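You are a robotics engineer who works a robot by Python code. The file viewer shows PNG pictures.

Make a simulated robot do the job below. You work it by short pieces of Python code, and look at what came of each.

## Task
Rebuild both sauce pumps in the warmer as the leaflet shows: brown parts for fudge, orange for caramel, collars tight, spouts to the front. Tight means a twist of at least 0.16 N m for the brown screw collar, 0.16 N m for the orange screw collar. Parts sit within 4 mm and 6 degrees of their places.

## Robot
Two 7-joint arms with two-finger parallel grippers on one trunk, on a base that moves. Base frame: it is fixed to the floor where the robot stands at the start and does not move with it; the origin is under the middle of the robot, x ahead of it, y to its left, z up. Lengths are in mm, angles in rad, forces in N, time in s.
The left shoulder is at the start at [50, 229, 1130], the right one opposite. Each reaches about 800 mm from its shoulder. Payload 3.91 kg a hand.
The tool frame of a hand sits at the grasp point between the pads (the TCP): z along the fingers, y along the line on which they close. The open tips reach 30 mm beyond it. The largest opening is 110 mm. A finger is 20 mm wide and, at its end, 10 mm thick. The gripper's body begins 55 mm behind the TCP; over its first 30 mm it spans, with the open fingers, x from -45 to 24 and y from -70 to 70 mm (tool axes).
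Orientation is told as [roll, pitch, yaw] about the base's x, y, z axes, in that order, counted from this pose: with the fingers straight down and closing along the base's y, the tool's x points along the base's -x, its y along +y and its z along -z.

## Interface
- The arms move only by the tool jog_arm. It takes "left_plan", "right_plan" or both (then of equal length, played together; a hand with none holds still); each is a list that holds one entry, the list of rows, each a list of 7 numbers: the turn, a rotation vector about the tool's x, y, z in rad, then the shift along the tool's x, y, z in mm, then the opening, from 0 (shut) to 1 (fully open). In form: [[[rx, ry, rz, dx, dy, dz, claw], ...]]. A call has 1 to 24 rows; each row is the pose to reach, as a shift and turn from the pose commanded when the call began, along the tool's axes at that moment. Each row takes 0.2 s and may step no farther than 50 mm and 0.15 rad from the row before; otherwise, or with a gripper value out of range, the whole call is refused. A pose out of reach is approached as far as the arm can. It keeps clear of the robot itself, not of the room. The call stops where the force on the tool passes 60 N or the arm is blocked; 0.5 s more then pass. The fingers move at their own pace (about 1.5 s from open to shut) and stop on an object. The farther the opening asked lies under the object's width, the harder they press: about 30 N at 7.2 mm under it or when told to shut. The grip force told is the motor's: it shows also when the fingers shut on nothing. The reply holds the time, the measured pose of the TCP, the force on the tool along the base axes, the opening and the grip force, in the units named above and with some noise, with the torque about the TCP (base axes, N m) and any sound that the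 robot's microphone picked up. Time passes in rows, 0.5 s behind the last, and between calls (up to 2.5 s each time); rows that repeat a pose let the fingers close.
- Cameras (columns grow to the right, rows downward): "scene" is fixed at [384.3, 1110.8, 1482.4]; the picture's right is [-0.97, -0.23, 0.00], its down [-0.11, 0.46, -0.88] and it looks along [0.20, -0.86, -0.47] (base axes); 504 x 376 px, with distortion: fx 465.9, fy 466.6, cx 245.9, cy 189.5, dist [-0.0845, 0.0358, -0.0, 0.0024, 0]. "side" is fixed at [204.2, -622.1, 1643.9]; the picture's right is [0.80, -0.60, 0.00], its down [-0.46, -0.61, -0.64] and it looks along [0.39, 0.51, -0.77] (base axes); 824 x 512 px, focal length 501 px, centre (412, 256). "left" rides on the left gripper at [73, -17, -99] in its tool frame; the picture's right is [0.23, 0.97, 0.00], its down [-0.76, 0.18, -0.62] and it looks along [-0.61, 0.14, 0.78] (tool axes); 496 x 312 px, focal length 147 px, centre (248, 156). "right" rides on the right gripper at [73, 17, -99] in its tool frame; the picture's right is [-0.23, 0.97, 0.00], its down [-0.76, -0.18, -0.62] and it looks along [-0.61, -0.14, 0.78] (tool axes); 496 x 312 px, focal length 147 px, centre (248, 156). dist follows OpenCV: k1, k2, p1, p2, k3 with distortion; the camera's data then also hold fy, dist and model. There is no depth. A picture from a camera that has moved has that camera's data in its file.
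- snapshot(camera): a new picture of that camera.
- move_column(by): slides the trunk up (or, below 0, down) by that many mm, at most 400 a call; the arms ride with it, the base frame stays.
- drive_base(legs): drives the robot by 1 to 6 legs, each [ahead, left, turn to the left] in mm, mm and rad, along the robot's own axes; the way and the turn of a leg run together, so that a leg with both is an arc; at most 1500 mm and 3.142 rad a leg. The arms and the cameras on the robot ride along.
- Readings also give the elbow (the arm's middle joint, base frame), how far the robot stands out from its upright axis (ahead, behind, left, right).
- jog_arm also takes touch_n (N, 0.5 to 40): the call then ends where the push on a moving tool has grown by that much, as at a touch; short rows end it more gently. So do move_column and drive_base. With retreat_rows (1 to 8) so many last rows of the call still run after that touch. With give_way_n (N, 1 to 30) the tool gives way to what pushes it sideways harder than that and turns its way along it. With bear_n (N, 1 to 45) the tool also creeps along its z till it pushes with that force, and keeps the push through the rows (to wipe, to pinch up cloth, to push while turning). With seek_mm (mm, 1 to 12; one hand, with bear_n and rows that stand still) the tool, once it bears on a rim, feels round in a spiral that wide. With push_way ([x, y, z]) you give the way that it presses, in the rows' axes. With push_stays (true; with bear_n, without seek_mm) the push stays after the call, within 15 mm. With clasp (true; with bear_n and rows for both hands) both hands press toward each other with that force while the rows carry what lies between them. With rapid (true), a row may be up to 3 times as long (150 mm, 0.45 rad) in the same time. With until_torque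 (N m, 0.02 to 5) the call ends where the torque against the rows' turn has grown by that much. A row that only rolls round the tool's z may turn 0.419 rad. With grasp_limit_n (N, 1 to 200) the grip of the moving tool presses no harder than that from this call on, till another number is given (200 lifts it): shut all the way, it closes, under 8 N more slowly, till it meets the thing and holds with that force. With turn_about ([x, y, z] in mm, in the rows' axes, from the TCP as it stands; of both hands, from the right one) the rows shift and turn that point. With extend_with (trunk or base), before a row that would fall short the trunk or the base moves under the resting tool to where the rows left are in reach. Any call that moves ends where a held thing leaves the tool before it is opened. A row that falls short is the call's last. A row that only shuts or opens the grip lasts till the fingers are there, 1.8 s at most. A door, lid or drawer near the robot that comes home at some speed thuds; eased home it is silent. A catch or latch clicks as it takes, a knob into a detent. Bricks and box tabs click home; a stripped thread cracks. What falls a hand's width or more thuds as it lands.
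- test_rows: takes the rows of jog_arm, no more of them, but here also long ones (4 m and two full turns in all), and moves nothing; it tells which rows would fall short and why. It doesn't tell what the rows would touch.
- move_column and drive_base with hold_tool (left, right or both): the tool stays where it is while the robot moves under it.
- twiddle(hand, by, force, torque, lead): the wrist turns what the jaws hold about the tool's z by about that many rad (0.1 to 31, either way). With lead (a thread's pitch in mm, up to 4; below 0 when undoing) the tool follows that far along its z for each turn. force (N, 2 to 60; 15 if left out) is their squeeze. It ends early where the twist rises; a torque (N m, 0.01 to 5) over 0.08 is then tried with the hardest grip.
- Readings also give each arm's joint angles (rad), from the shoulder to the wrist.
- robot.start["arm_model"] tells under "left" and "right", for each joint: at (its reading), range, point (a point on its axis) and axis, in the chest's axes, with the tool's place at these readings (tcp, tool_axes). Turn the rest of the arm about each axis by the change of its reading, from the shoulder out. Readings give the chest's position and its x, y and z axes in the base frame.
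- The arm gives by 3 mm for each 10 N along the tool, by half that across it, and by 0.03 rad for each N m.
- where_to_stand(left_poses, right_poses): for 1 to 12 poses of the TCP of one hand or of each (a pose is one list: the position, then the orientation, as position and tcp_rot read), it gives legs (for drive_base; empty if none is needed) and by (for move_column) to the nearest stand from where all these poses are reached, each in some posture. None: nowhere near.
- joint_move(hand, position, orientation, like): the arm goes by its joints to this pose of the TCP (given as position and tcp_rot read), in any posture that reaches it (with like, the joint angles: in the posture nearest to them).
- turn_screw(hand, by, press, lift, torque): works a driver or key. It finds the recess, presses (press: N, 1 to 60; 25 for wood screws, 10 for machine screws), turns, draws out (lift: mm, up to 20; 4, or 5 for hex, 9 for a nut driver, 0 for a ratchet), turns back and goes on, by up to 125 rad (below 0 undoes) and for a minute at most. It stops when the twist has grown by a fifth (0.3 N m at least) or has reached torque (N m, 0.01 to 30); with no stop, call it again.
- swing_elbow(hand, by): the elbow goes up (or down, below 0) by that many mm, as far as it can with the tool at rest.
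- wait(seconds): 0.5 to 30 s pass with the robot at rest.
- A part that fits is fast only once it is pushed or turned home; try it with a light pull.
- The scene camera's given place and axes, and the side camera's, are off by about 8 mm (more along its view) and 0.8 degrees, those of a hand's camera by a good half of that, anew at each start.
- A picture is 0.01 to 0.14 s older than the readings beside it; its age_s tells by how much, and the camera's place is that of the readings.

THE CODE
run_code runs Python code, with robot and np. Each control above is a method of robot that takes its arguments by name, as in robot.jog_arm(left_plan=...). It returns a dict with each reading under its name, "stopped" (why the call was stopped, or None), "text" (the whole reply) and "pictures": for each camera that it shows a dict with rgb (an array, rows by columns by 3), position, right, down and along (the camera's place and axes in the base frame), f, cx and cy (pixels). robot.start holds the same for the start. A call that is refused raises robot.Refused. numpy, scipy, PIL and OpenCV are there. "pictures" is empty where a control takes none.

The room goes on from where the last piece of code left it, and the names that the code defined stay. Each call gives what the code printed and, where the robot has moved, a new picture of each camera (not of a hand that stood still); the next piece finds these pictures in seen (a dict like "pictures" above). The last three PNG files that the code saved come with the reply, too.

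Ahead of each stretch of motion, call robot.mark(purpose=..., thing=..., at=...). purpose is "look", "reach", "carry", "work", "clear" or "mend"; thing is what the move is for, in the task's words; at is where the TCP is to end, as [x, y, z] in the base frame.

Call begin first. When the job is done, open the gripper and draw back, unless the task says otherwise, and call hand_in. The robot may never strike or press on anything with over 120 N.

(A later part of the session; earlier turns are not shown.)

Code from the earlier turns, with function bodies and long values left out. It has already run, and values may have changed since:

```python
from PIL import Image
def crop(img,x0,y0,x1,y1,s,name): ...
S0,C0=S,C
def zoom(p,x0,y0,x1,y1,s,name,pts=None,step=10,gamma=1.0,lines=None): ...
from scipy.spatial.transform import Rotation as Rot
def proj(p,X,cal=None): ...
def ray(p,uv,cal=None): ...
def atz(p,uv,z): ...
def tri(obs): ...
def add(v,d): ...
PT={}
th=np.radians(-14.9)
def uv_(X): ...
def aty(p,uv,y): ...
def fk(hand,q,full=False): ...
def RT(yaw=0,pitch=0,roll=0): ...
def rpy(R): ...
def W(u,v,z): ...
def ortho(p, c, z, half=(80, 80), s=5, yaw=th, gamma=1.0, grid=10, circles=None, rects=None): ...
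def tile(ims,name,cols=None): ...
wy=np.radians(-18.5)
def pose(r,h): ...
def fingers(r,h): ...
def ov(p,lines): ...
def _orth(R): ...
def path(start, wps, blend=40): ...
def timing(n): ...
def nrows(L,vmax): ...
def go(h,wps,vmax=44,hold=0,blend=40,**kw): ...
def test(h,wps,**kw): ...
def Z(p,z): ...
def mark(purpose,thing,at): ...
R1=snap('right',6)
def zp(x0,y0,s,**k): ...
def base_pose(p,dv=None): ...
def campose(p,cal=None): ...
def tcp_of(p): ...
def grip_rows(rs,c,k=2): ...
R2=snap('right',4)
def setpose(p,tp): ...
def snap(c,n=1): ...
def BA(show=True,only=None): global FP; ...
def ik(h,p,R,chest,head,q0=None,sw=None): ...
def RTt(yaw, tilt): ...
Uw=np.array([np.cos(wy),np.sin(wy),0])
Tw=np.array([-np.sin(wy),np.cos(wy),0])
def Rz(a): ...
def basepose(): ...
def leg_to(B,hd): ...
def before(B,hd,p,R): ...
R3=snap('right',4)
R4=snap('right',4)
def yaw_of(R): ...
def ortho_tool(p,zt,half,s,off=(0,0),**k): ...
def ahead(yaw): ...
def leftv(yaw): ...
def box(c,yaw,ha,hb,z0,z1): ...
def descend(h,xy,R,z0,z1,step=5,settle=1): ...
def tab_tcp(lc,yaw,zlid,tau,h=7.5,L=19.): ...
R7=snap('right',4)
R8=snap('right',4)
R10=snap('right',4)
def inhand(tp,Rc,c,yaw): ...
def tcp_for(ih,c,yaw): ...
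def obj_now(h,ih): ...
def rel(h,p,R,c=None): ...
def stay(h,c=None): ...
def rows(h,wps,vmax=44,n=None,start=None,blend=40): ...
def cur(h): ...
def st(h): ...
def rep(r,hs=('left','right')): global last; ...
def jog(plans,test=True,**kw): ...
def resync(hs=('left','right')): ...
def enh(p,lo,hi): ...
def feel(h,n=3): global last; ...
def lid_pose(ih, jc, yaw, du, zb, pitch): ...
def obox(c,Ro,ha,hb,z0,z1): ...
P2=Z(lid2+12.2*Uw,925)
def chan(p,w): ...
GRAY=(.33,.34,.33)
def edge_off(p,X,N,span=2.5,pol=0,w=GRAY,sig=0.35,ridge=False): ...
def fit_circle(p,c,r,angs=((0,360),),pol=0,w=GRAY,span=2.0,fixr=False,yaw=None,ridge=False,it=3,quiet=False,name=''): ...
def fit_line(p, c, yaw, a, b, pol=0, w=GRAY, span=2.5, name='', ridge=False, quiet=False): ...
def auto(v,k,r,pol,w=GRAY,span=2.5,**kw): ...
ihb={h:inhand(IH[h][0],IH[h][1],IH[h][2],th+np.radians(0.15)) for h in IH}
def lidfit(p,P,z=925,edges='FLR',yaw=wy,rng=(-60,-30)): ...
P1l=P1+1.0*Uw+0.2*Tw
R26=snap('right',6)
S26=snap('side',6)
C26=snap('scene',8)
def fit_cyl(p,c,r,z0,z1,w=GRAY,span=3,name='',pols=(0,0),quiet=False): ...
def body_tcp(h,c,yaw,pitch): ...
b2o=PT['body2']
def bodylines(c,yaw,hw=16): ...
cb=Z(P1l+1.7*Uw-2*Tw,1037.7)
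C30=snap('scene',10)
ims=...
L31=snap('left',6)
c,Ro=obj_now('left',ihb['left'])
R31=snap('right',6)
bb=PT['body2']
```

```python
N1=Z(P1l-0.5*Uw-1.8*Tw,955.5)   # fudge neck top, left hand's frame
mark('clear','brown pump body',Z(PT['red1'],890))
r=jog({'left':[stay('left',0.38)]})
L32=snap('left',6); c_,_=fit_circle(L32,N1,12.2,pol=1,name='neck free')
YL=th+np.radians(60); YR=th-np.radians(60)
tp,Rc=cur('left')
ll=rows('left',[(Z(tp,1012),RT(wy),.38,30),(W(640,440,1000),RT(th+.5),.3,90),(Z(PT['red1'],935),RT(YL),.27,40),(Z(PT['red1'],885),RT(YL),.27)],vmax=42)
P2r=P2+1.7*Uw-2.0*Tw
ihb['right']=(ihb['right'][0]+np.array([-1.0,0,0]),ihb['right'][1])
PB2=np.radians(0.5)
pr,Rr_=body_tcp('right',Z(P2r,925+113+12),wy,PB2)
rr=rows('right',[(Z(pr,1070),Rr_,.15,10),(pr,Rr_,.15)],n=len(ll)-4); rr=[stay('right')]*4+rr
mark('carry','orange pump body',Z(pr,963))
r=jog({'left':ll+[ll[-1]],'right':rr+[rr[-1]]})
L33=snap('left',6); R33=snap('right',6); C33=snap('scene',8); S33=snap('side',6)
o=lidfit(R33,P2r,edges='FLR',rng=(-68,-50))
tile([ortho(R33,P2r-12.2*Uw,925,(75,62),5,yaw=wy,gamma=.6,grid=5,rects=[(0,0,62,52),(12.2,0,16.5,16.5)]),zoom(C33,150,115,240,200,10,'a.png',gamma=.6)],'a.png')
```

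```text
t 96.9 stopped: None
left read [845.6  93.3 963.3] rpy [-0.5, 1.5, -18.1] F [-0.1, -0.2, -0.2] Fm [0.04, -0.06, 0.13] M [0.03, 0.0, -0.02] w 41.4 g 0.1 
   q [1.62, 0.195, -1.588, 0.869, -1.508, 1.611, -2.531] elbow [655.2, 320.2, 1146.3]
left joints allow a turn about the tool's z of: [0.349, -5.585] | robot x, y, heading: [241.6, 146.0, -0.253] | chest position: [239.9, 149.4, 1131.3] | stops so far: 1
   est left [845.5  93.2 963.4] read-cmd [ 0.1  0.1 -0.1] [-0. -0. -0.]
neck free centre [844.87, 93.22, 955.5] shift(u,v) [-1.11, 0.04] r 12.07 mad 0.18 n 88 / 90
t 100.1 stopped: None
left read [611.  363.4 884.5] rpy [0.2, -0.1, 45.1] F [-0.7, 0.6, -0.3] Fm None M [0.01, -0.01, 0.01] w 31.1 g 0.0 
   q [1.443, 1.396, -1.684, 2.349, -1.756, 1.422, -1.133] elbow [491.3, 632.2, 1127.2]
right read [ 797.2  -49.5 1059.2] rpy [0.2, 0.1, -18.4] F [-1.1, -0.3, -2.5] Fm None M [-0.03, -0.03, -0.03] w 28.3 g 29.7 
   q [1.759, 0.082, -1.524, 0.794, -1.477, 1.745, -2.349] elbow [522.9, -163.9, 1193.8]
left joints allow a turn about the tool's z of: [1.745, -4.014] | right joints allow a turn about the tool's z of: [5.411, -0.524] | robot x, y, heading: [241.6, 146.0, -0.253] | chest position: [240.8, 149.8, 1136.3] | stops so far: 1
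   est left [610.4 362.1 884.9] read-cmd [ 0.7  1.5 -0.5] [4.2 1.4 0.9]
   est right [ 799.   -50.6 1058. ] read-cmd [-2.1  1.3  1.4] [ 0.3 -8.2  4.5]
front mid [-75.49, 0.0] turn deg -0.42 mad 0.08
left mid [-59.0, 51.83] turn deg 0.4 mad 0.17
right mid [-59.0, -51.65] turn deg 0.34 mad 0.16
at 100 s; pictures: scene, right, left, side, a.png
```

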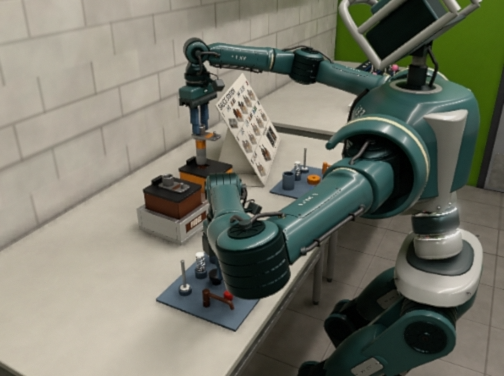

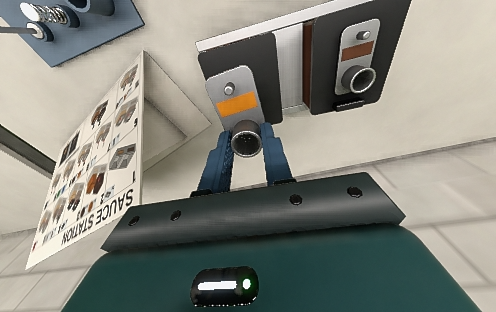

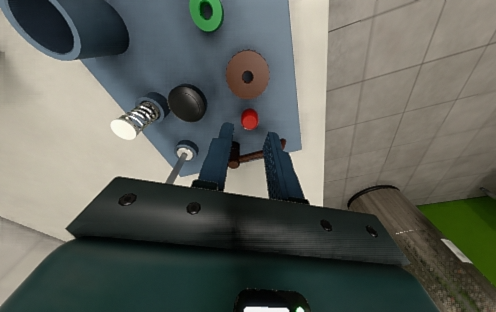

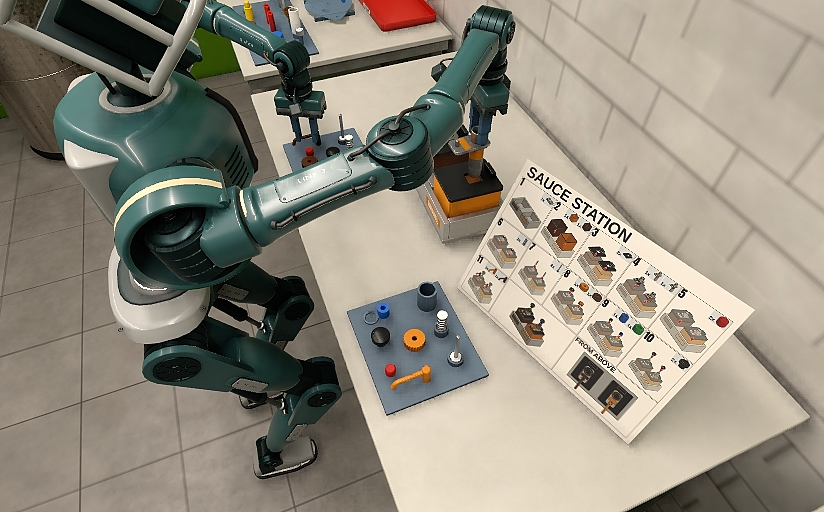

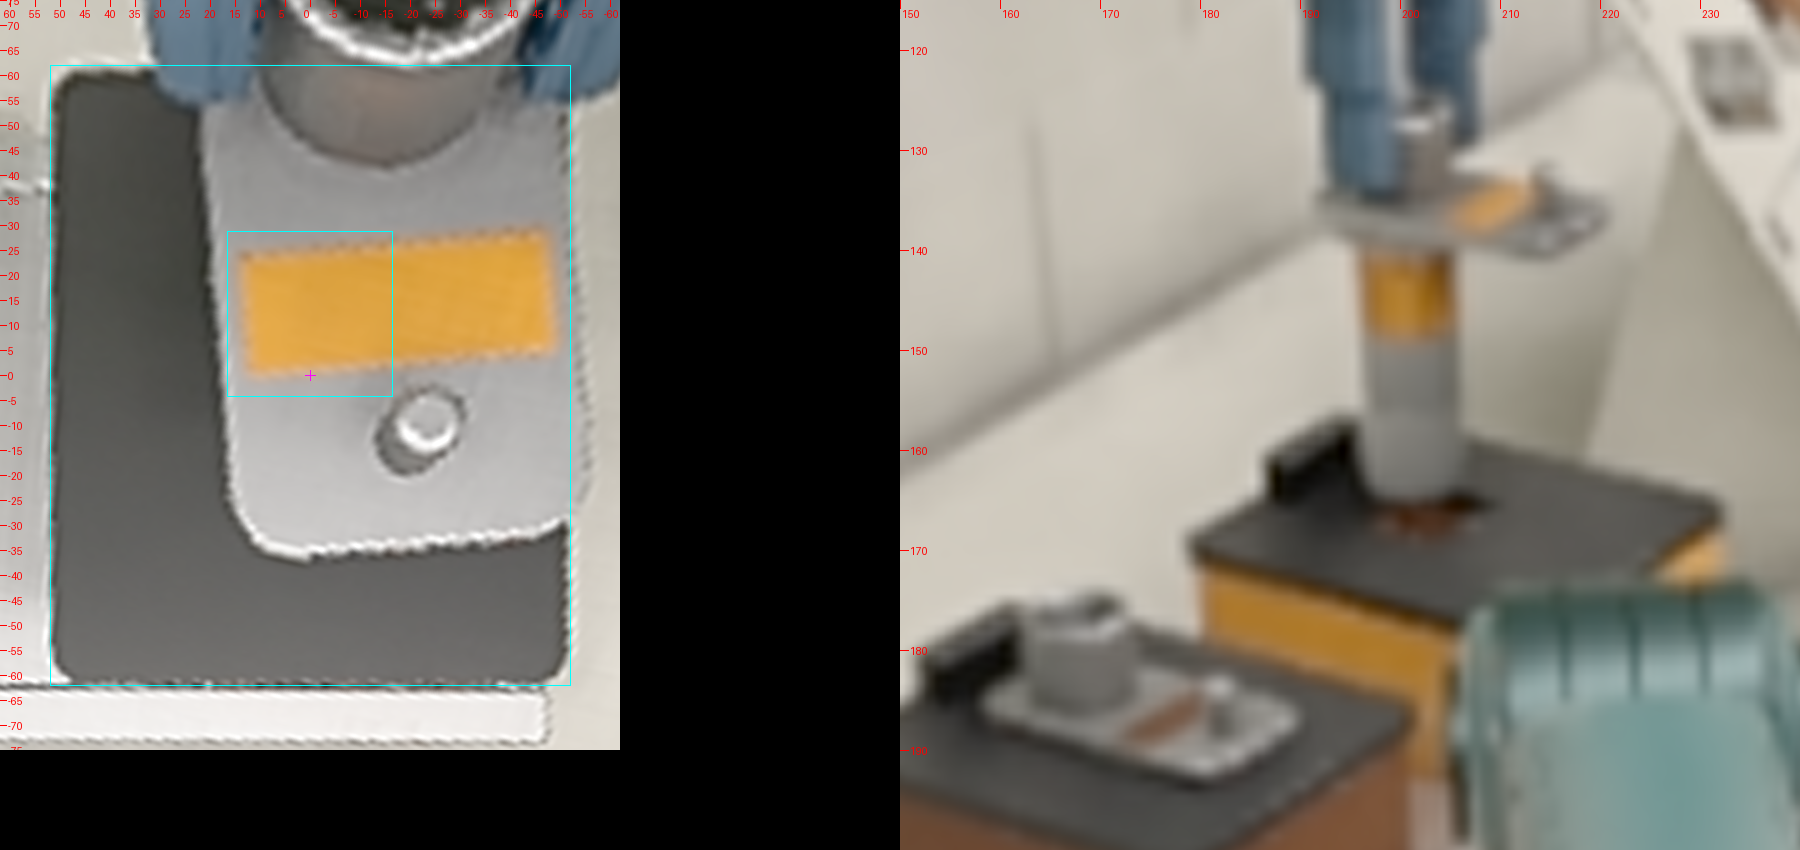

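```python
import inspect
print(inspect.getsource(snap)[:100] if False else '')
R34=snap('right',3); S34=snap('side',3); C34=snap('scene',3)
c,Ro=obj_now('right',ihb['right']); print(c)
im1=ortho(R34,c,c[2]-22.4,half=(70,50),s=6,yaw=wy,gamma=0.8,rects=[(-17,0,38.5,20.5)],circles=[(0,0,14.25)])
im2=ortho(R33,c,c[2]-22.4,half=(70,50),s=6,yaw=wy,gamma=0.8,rects=[(-17,0,38.5,20.5)],circles=[(0,0,14.25)])
tile([im1,im2],'a.png')
Image.fromarray(np.clip(R34['rgb'],0,255).astype(np.uint8)).resize((1488,936),Image.BICUBIC).save('b.png')
print(last['text'])
```

```text
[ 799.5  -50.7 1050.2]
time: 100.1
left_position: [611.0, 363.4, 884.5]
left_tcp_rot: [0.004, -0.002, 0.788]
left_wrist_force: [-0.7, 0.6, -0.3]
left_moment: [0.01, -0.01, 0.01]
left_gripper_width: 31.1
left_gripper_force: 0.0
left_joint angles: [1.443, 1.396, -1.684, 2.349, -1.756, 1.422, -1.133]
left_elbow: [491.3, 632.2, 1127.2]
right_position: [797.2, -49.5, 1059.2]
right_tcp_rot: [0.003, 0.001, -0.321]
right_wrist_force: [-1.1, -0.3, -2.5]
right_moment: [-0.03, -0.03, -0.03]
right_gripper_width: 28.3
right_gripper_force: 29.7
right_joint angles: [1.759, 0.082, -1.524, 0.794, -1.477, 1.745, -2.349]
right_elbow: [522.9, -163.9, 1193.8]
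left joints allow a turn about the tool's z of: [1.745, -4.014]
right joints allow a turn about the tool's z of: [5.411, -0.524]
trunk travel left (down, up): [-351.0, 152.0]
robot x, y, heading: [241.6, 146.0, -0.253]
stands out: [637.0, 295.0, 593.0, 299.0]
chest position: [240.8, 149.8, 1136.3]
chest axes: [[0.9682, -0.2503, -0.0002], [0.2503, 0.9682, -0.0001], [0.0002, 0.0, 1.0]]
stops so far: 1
at 100 s; pictures: a.png, b.png
```

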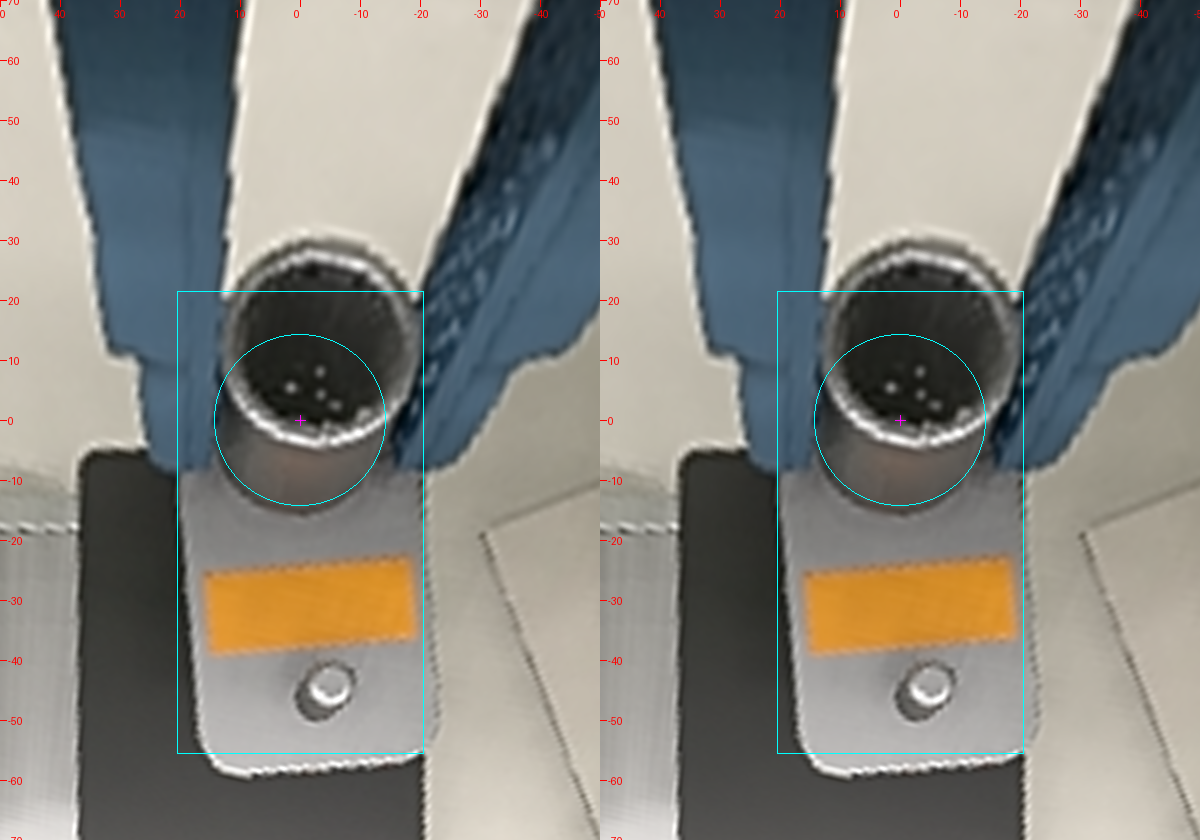

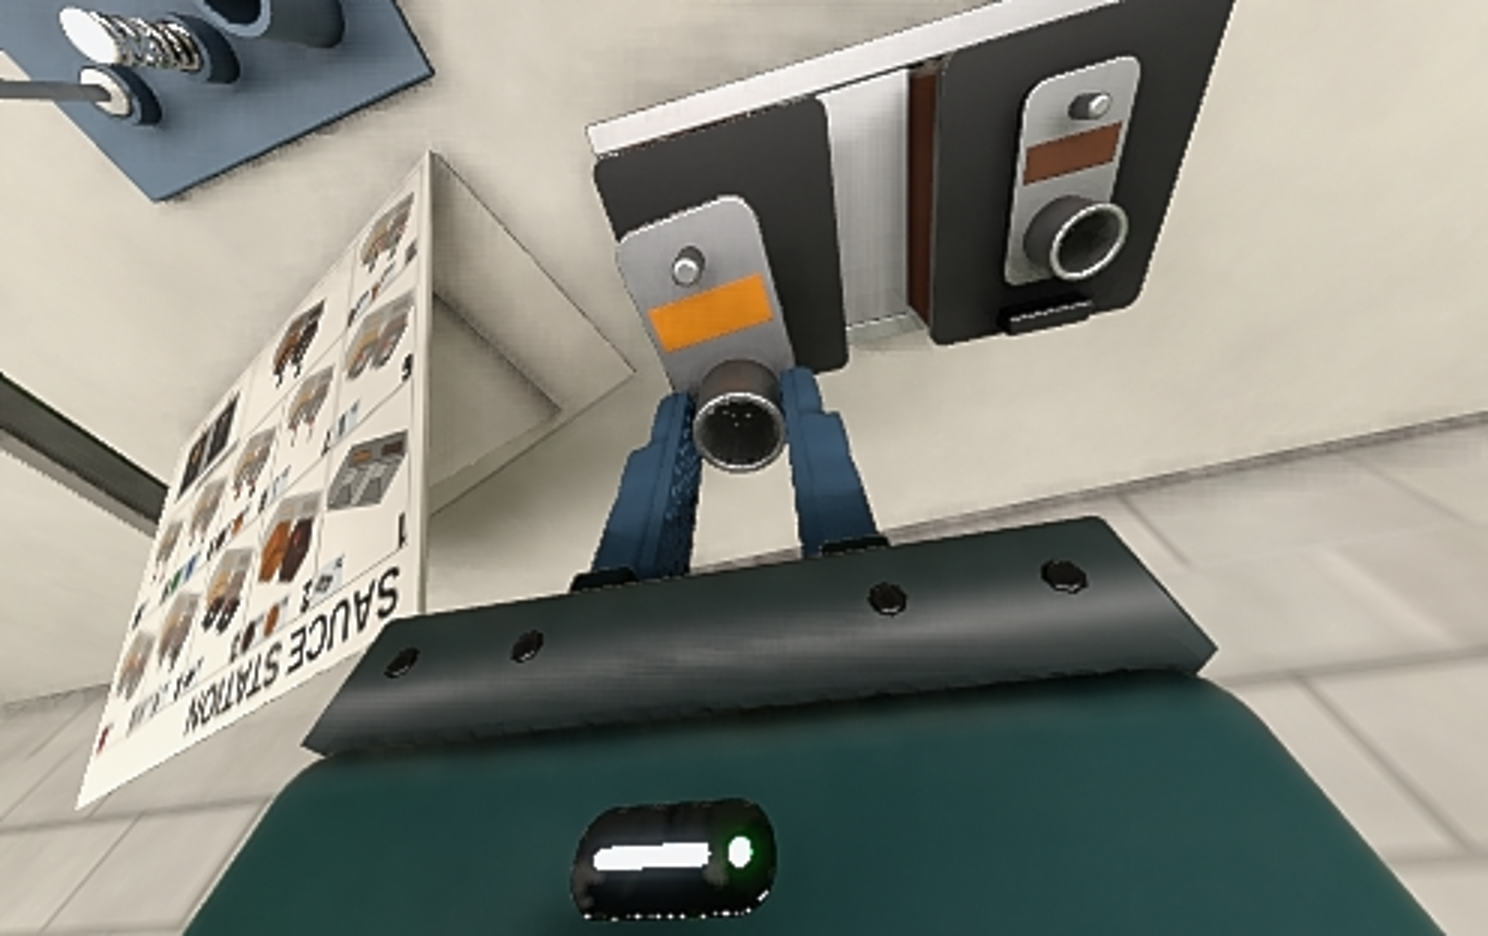

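```python
cp=Z(c,c[2]-22.4)
for p in (R33,R34):
    fit_line(p,cp,wy+np.radians(4.5),(-46,20.5),(-18,20.5),pol=0,name='left')
    fit_line(p,cp,wy+np.radians(4.5),(-57.5,-12),(-57.5,12),pol=0,name='front')
    fit_line(p,cp,wy+np.radians(4.5),(-37.5,-14),(-37.5,14),pol=0,w=(0,0,1),name='stripe f')
    fit_line(p,cp,wy+np.radians(4.5),(-24,-14),(-24,14),pol=0,w=(0,0,1),name='stripe b')
    fit_circle(p,c,12.1,pol=1,yaw=wy,name='bore')
    fit_circle(p,Z(c+(-45.5)*ahead(wy+np.radians(4.5)),c[2]-22.4+12),3.3,pol=-1,yaw=wy,name='stud',span=1.5)
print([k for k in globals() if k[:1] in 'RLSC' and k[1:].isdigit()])
q=proj(S34,np.array([c]))[0]; print(q)
def cyl_lines(p,c,r,z0,z1):
    out=[]
    v=np.array(c)-np.array(p['position']); v[2]=0; v/=np.linalg.norm(v); n=np.array([-v[1],v[0],0])
    for s_ in (-1,1): out.append(proj(p,np.array([Z(c+s_*r*n,z0),Z(c+s_*r*n,z1)])))
    return out
def circ(p,c,r):
    a=np.linspace(0,2*np.pi,40); return proj(p,np.array(c)+r*np.c_[np.cos(a),np.sin(a),0*a])
i1=zoom(S34,int(q[0]-50),int(q[1]-25),int(q[0]+40),int(q[1]+75),9,'t.png',gamma=0.7)
q=proj(C34,np.array([c]))[0]
i2=zoom(C34,int(q[0]-40),int(q[1]-15),int(q[0]+40),int(q[1]+75),10,'t.png',gamma=0.7)
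tile([i1,i2],'a.png')
```

```text
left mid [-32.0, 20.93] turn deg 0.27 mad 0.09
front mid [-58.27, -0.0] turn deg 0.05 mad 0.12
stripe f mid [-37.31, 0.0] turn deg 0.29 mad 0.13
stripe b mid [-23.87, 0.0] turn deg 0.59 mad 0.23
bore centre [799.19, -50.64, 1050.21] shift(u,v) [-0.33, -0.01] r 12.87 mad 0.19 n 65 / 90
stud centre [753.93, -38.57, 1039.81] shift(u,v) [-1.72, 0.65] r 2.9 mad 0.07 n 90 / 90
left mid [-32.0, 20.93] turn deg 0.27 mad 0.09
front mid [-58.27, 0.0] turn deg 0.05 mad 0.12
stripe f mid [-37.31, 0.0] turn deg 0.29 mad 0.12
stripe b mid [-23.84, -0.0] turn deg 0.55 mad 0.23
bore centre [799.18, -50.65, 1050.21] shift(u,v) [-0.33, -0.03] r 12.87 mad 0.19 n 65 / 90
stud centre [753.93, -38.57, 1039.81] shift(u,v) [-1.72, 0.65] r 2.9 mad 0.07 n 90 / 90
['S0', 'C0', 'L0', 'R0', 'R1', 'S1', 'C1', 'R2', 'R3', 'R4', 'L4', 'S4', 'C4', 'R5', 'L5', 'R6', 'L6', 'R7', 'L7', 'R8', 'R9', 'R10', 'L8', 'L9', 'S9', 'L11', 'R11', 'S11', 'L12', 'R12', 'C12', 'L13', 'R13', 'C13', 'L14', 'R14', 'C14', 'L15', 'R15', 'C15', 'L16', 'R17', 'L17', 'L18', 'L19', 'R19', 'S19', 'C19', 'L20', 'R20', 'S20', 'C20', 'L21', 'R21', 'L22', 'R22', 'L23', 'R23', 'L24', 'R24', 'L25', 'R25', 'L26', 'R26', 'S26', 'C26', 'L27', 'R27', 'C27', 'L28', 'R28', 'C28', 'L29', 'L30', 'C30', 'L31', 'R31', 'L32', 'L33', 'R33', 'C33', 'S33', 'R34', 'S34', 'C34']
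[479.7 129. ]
at 100 s; pictures: t.png, a.png
```

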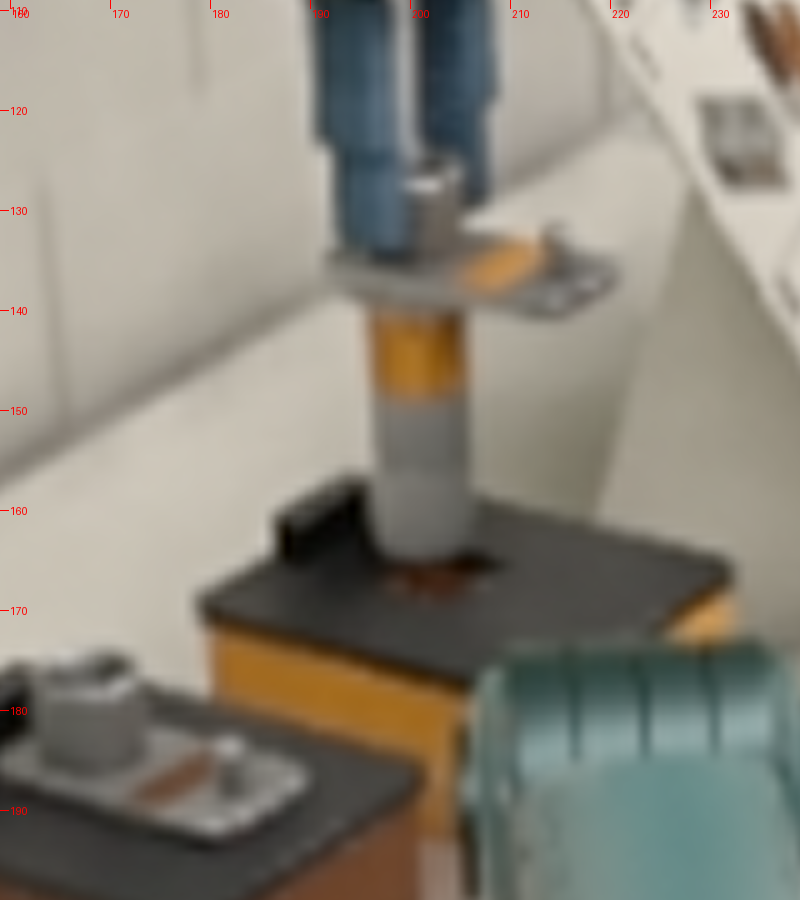

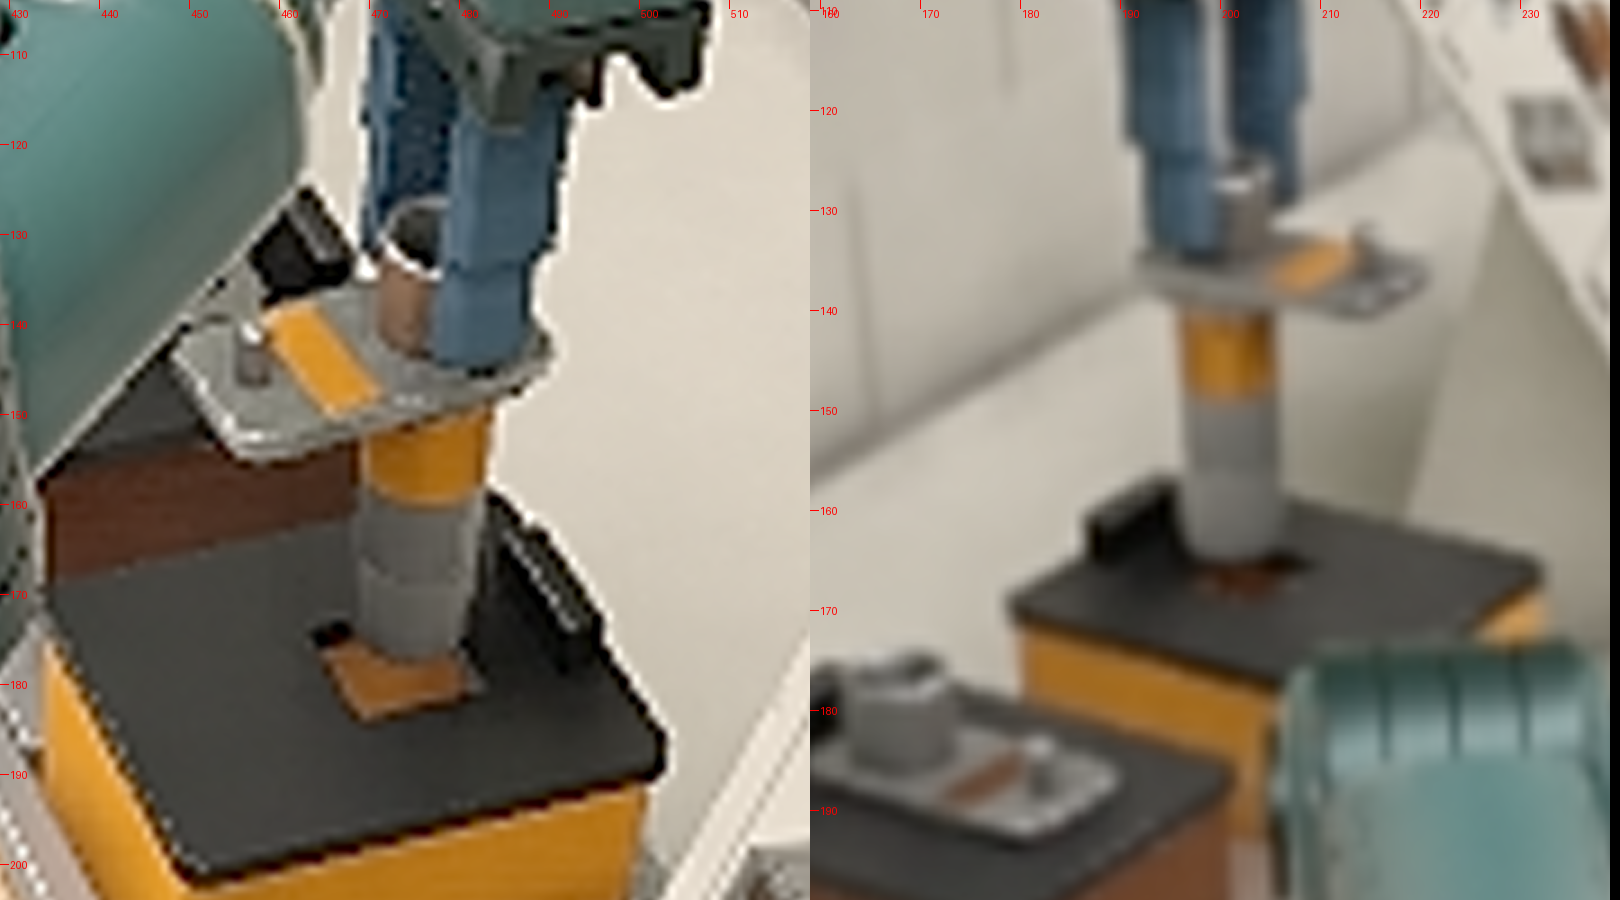

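```python
for nm in ['R27','R28','R31','R33','L28','L29','L30']:
    p=globals()[nm]; print(nm, p.keys() if nm=='R27' else '', np.round(p['position'],1))
ims=[]
for nm in ['R28','R31','R33']:
    ims.append(zoom(globals()[nm],185,55,305,165,5,'t.png',gamma=0.8))
tile(ims,'b.png')
for p,nm in ((S34,'S'),(C34,'C')):
    hole=np.array([Z(P2r,925)+a*16.5*ahead(wy)+b*16.5*leftv(wy) for a,b in ((1,1),(1,-1),(-1,-1),(-1,1),(1,1))])
    Ro_=Ro
    bot=c+Ro_@np.array([0,0,-112.7]); 
    L=[proj(p,hole),circ(p,c,14.25),circ(p,bot,14.25)]
    q=proj(p,np.array([c]))[0]
    if nm=='S': i1=zoom(p,int(q[0]-40),int(q[1]-15),int(q[0]+35),int(q[1]+70),11,'t.png',gamma=0.7,lines=L)
    else: i2=zoom(p,int(q[0]-30),int(q[1]-10),int(q[0]+35),int(q[1]+55),14,'t.png',gamma=0.7,lines=L)
tile([i1,i2],'a.png')
```

```text
R27 dict_keys(['position', 'right', 'down', 'along', 'f', 'cx', 'cy', 'age_s', 'rgb', 'cam', 'w']) [ 627.6  -46.  1164.8]
R28  [ 627.6  -46.  1164.8]
R31  [ 627.6  -46.  1164.8]
R33  [ 736.1  -11.5 1157.6]
L28  [ 773.4  101.6 1071.2]
L29  [ 774.   102.8 1071.6]
L30  [ 772.1  103.  1071.3]
at 100 s; pictures: b.png, t.png, a.png
```

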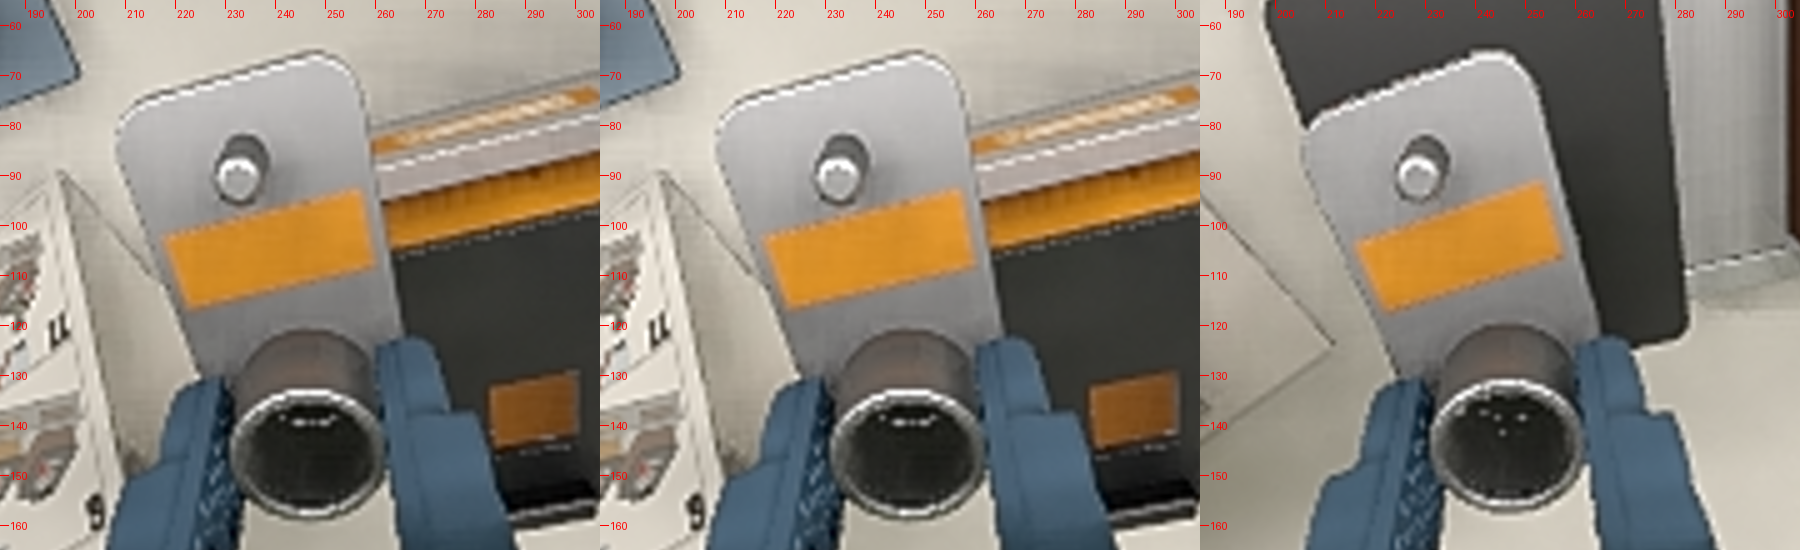

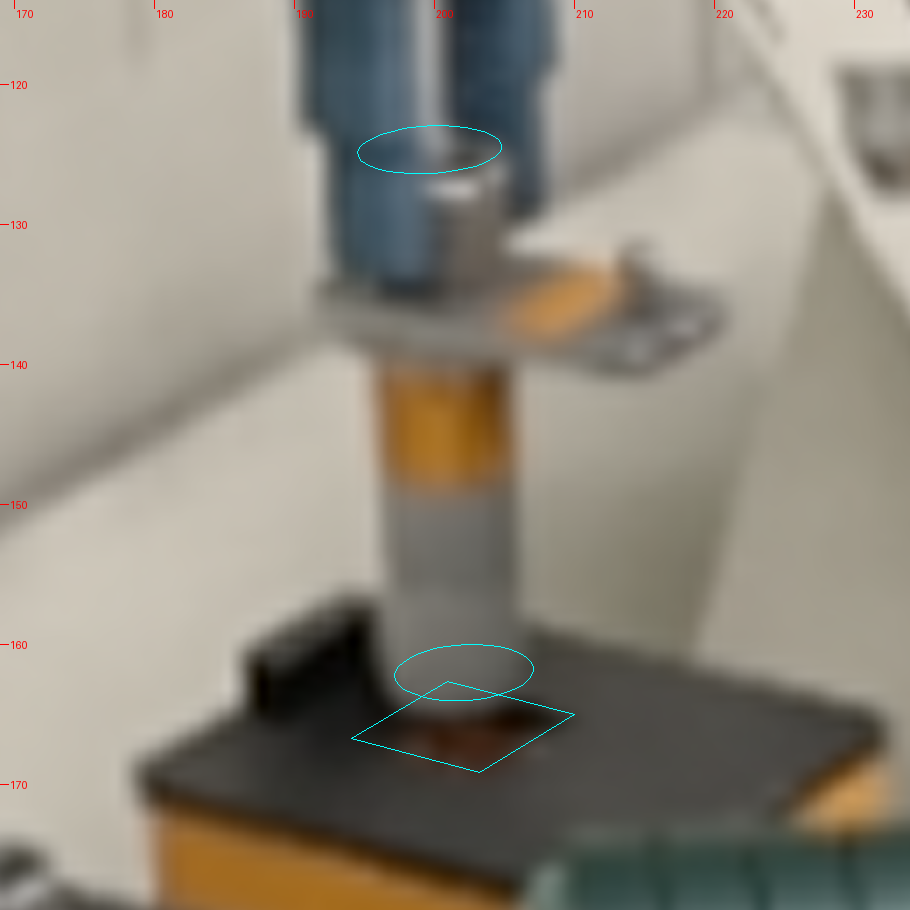

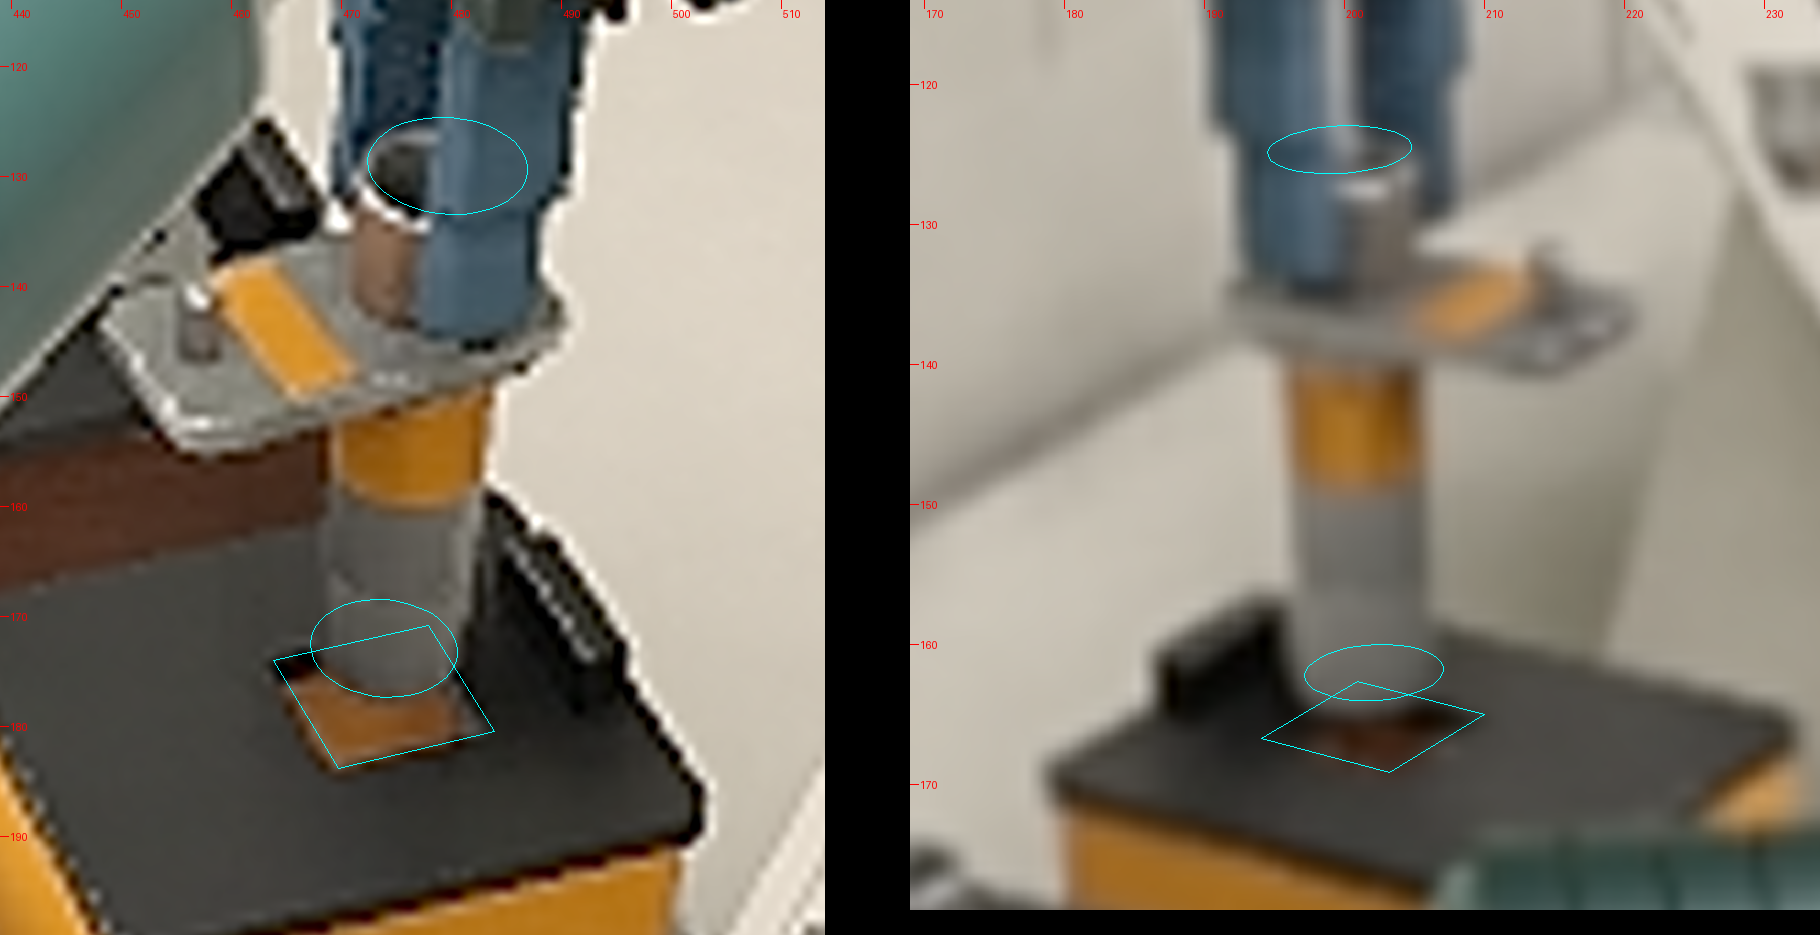

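```python
Ra=dict(R33); Ra['rgb']=R31['rgb']
def bodyfeat(p,yw):
    o=[]
    o.append(fit_line(p,cp,yw,(-57.5,-12),(-57.5,12),pol=0,name='front'))
    o.append(fit_line(p,cp,yw,(-37.5,-14),(-37.5,14),pol=0,w=(0,0,1),name='stripe f'))
    o.append(fit_line(p,cp,yw,(-24,-14),(-24,14),pol=0,w=(0,0,1),name='stripe b'))
    o.append(fit_line(p,cp,yw,(-35.5,17.5),(-25.5,17.5),pol=0,w=(0,0,1),name='stripe l'))
    o.append(fit_line(p,cp,yw,(-35.5,-17.5),(-25.5,-17.5),pol=0,w=(0,0,1),name='stripe r'))
    o.append(fit_circle(p,c,12.1,pol=1,yaw=wy,name='bore'))
    o.append(fit_circle(p,c,14.25,pol=0,angs=((-50,50),),yaw=wy,name='neck back',fixr=True))
    o.append(fit_circle(p,cp,14.25,pol=1,angs=((135,225),),yaw=wy,name='neck foot',fixr=True))
    o.append(fit_circle(p,Z(c+(-46.5)*ahead(yw),c[2]-22.4+12),3.0,pol=-1,yaw=yw,name='stud',span=1.5))
    return o
fa=bodyfeat(Ra,wy); print(); fb=bodyfeat(R33,wy+np.radians(4.7))
# barrel silhouettes in fixed cameras
def sil(p,c0,axis,zs,r=14.25):
    v=np.array(c0)-np.array(p['position']); v[2]=0; v/=np.linalg.norm(v); n=np.array([-v[1],v[0],0])
    out=[]
    for z in zs:
        cc=c0+axis*z; e=[]
        for s_ in (-1,1):
            P=cc+s_*r*n+np.outer(np.linspace(-4,4,9),axis)
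            d,g=edge_off(p,P,np.tile(s_*n,(9,1)),6,0,(0,0,1) if z>-65 else GRAY)
            e.append(s_*(r+np.median(d)))
        out.append((z,(e[0]+e[1])/2,e[1]-e[0]))
    return n,np.array(out)
for p in (S34,C34):
    n,o=sil(p,c,Ro[:,2],[-50,-58,-70,-80,-92,-100,-106]); print(np.round([n@ahead(wy),n@leftv(wy)],2)); print(np.round(o,1).T)
```

```text
front mid [-57.76, 0.0] turn deg 0.22 mad 0.11
stripe f mid [-36.92, 0.0] turn deg -0.54 mad 0.51
stripe b mid [-22.89, -0.0] turn deg 0.65 mad 0.25
stripe l mid [-30.5, 17.7] turn deg -1.61 mad 2.22
stripe r mid [-30.5, -16.8] turn deg 3.02 mad 0.17
bore centre [798.49, -50.33, 1050.21] shift(u,v) [-1.1, 0.06] r 12.18 mad 0.2 n 89 / 90
neck back centre [798.77, -47.78, 1050.21] shift(u,v) [-1.64, 2.57] r 14.25 mad 0.3 n 16 / 25
neck foot centre [798.99, -50.37, 1027.81] shift(u,v) [-0.61, 0.18] r 14.25 mad 0.01 n 23 / 23
stud centre [755.74, -36.09, 1039.81] shift(u,v) [0.35, -0.0] r 2.99 mad 0.1 n 90 / 90

front mid [-58.28, 0.0] turn deg -0.22 mad 0.13
stripe f mid [-37.31, 0.0] turn deg 0.01 mad 0.15
stripe b mid [-23.86, 0.0] turn deg 0.33 mad 0.23
stripe l mid [-30.5, 17.88] turn deg -5.1 mad 0.15
stripe r mid [-30.5, -17.37] turn deg -21.48 mad 0.85
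bore centre [799.19, -50.64, 1050.21] shift(u,v) [-0.33, -0.01] r 12.87 mad 0.19 n 65 / 90
neck back centre [797.81, -49.85, 1050.21] shift(u,v) [-1.89, 0.3] r 14.25 mad 0.1 n 24 / 25
neck foot centre [798.13, -49.78, 1027.81] shift(u,v) [-1.61, 0.47] r 14.25 mad 0.09 n 23 / 23
stud centre [753.92, -38.57, 1039.81] shift(u,v) [-0.67, 0.94] r 2.9 mad 0.09 n 90 / 90
[-0.9  0.5]
[[ -50.   -58.   -70.   -80.   -92.  -100.  -106. ]
 [   0.4   -0.7    0.    -0.6   -0.1   -1.9   -1.6]
 [  29.3   27.7   29.    29.7   29.5   27.1   25.6]]
[0.8 0.6]
[[ -50.   -58.   -70.   -80.   -92.  -100.  -106. ]
 [   0.1    0.2    0.5    1.     1.1    2.4    1.8]
 [  28.3   27.9   28.2   28.2   27.2   29.2   30.6]]
at 100 s; pictures: none, as the robot has not moved
```

```python
tp,Rc=cur('right')
c_new=c-1.7*ahead(wy)
Ro_new=Rot.from_euler('y',0).as_matrix()
Rp=Rot.from_rotvec(np.radians(-2.0)*leftv(wy)).as_matrix()
Ro_new=Rp@Ro@Rz(np.radians(4.7))
ihb_old=dict(ihb)
ihb['right']=(Rc.T@(c_new-tp),Rc.T@Ro_new)
print('bottom now rel hole',(c_new+Ro_new@[0,0,-112.7]-P2r)@np.c_[ahead(wy),leftv(wy)])
L34=snap('left',3)
print(PT['red1'],YL,cur('left')[0])
cr,rr=fit_circle(L34,PT['red1'],7.5,pol=-1,w=(0,1,0),yaw=YL,name='red1')
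im=ortho(L34,PT['red1'],828.3,half=(60,60),s=7,yaw=YL,circles=[(0,0,10),(0,0,7.5)],rects=[(0,20.5,10,5),(0,-20.5,10,5)])
im2=Image.fromarray(np.clip(L34['rgb'],0,255).astype(np.uint8)).resize((992,624),Image.BICUBIC)
tile([im,im2],'a.png')
```

```text
bottom now rel hole [1.  0.1]
[610.3 361.9 828.3] 0.7871434926494425 [610.4 362.1 884.9]
red1 centre [609.38, 362.2, 828.29] shift(u,v) [-0.4, 0.85] r 7.58 mad 0.1 n 75 / 90
at 100 s; pictures: a.png
```

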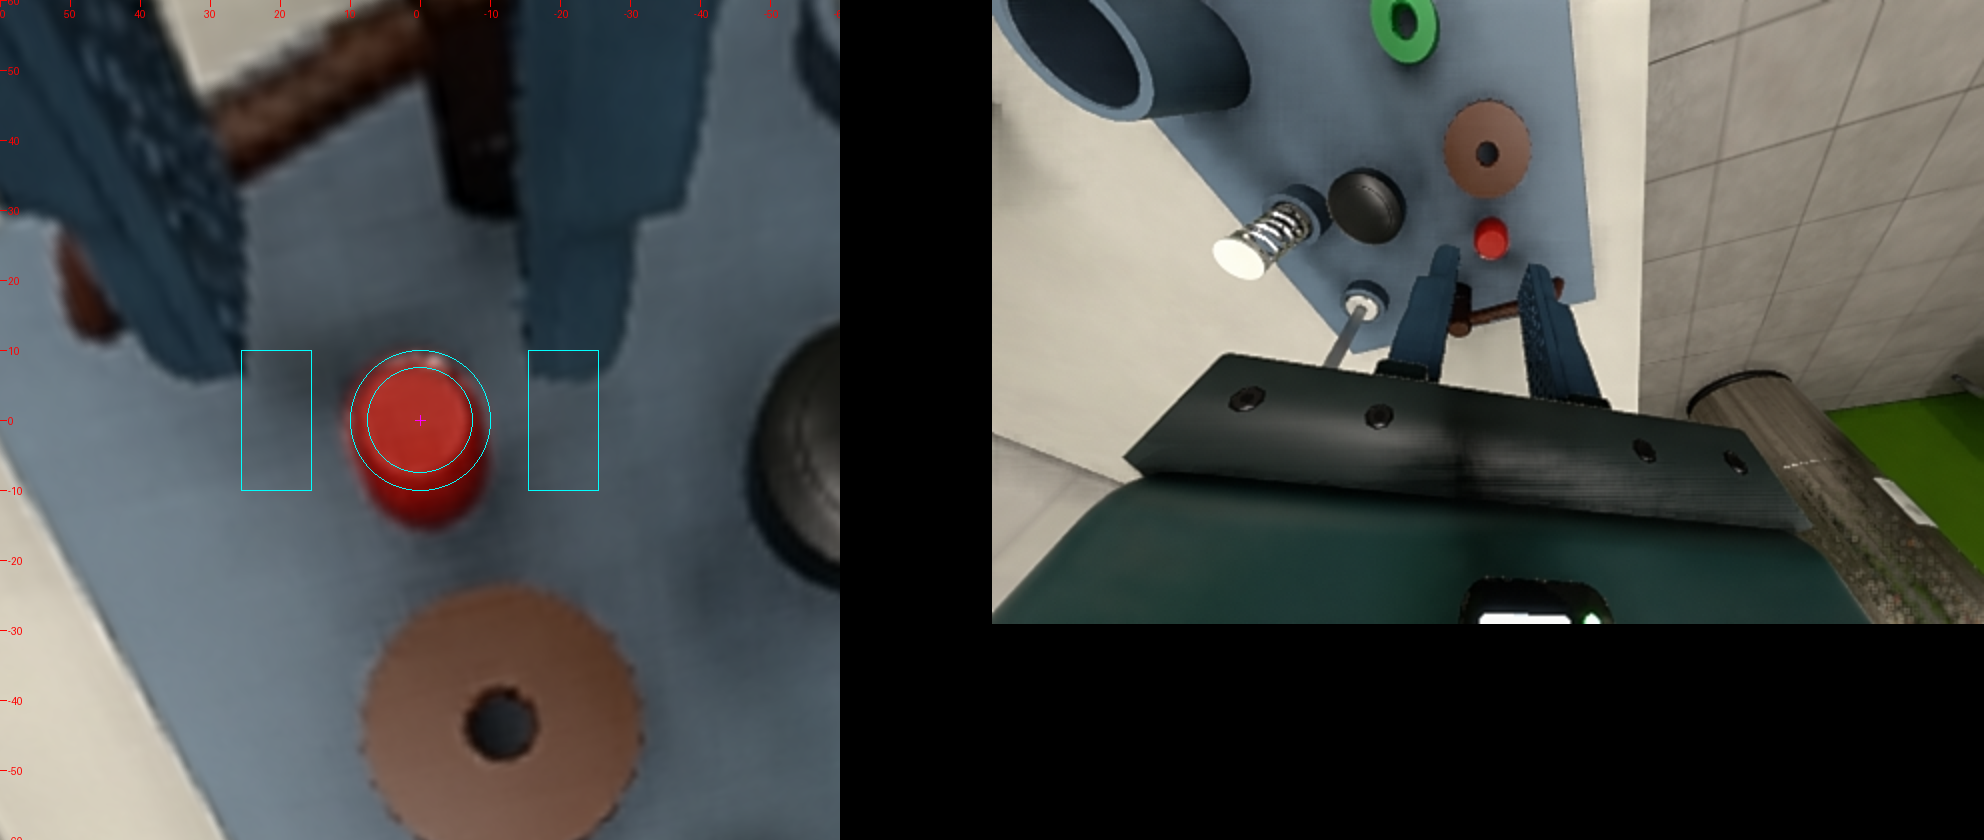

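```python
H2=P2r-0.3*ahead(wy); y2=wy+np.radians(0.3)
pR0,RR=body_tcp('right',Z(H2,1046),y2,0.0)
pR1,_=body_tcp('right',Z(H2,968.5),y2,0.0)
mark('carry','orange pump body into the caramel lid',pR1)
rr=[rel('right',pR0+[0,0,2],RR),rel('right',pR0,RR)]+[rel('right',pR0+(pR1-pR0)*k/15,RR) for k in range(1,16)]+[rel('right',pR1,RR)]
gl=Z(cr,844.0)
ll=rows('left',[(gl,RT(YL),0.27)],n=10)
r=jog({'right':rr,'left':ll},touch_n=5)
R35=snap('right',3); L35=snap('left',3)
c,Ro=obj_now('right',ihb['right']); print(c)
lidfit(R35,P2r)
im1=ortho(R35,c,c[2]-22.4,half=(85,60),s=5,yaw=wy,gamma=0.8,rects=[(-18.5,0,39,20.5)],circles=[(0,0,14.25)])
im2=ortho(L35,cr,828.3,half=(50,50),s=7,yaw=YL,circles=[(0,0,10),(0,0,7.5)])
tile([im1,im2],'a.png')
```

```text
t 104.1 stopped: None
right read [798.2 -49.8 976.2] rpy [0.0, 1.8, -22.7] F [0.1, 0.0, -0.9] Fm None M [0.0, -0.03, 0.0] w 28.3 g 29.7 
   q [1.627, 0.096, -1.567, 0.826, -1.513, 1.635, -2.267] elbow [527.0, -173.0, 1151.2]
left read [610.1 361.5 843.7] rpy [0.2, -0.1, 45.1] F [-0.3, -0.5, 1.0] Fm None M [-0.02, 0.01, -0.05] w 31.1 g 0.0 
   q [1.349, 1.363, -1.738, 2.314, -1.871, 1.326, -1.108] elbow [500.7, 628.2, 1112.1]
left joints allow a turn about the tool's z of: [1.92, -4.014] | right joints allow a turn about the tool's z of: [5.236, -0.698] | robot x, y, heading: [241.6, 146.0, -0.253] | chest position: [240.8, 149.8, 1136.3] | stops so far: 1
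   est right [800.5 -51.3 976.3] read-cmd [-2.6  1.6 -0.1] [-1.5 -3.5  5.3]
   est left [609.5 362.1 844. ] read-cmd [ 0.7 -0.7 -0.3] [4.2 1.4 0.9]
[799.3 -50.7 968.5]
front mid [-73.4, 0.0] turn deg -0.13 mad 0.08
left mid [-45.0, 51.69] turn deg -0.32 mad 0.08
right mid [-45.0, -52.08] turn deg -0.05 mad 0.09
at 104 s; pictures: scene, right, left, side, a.png
```

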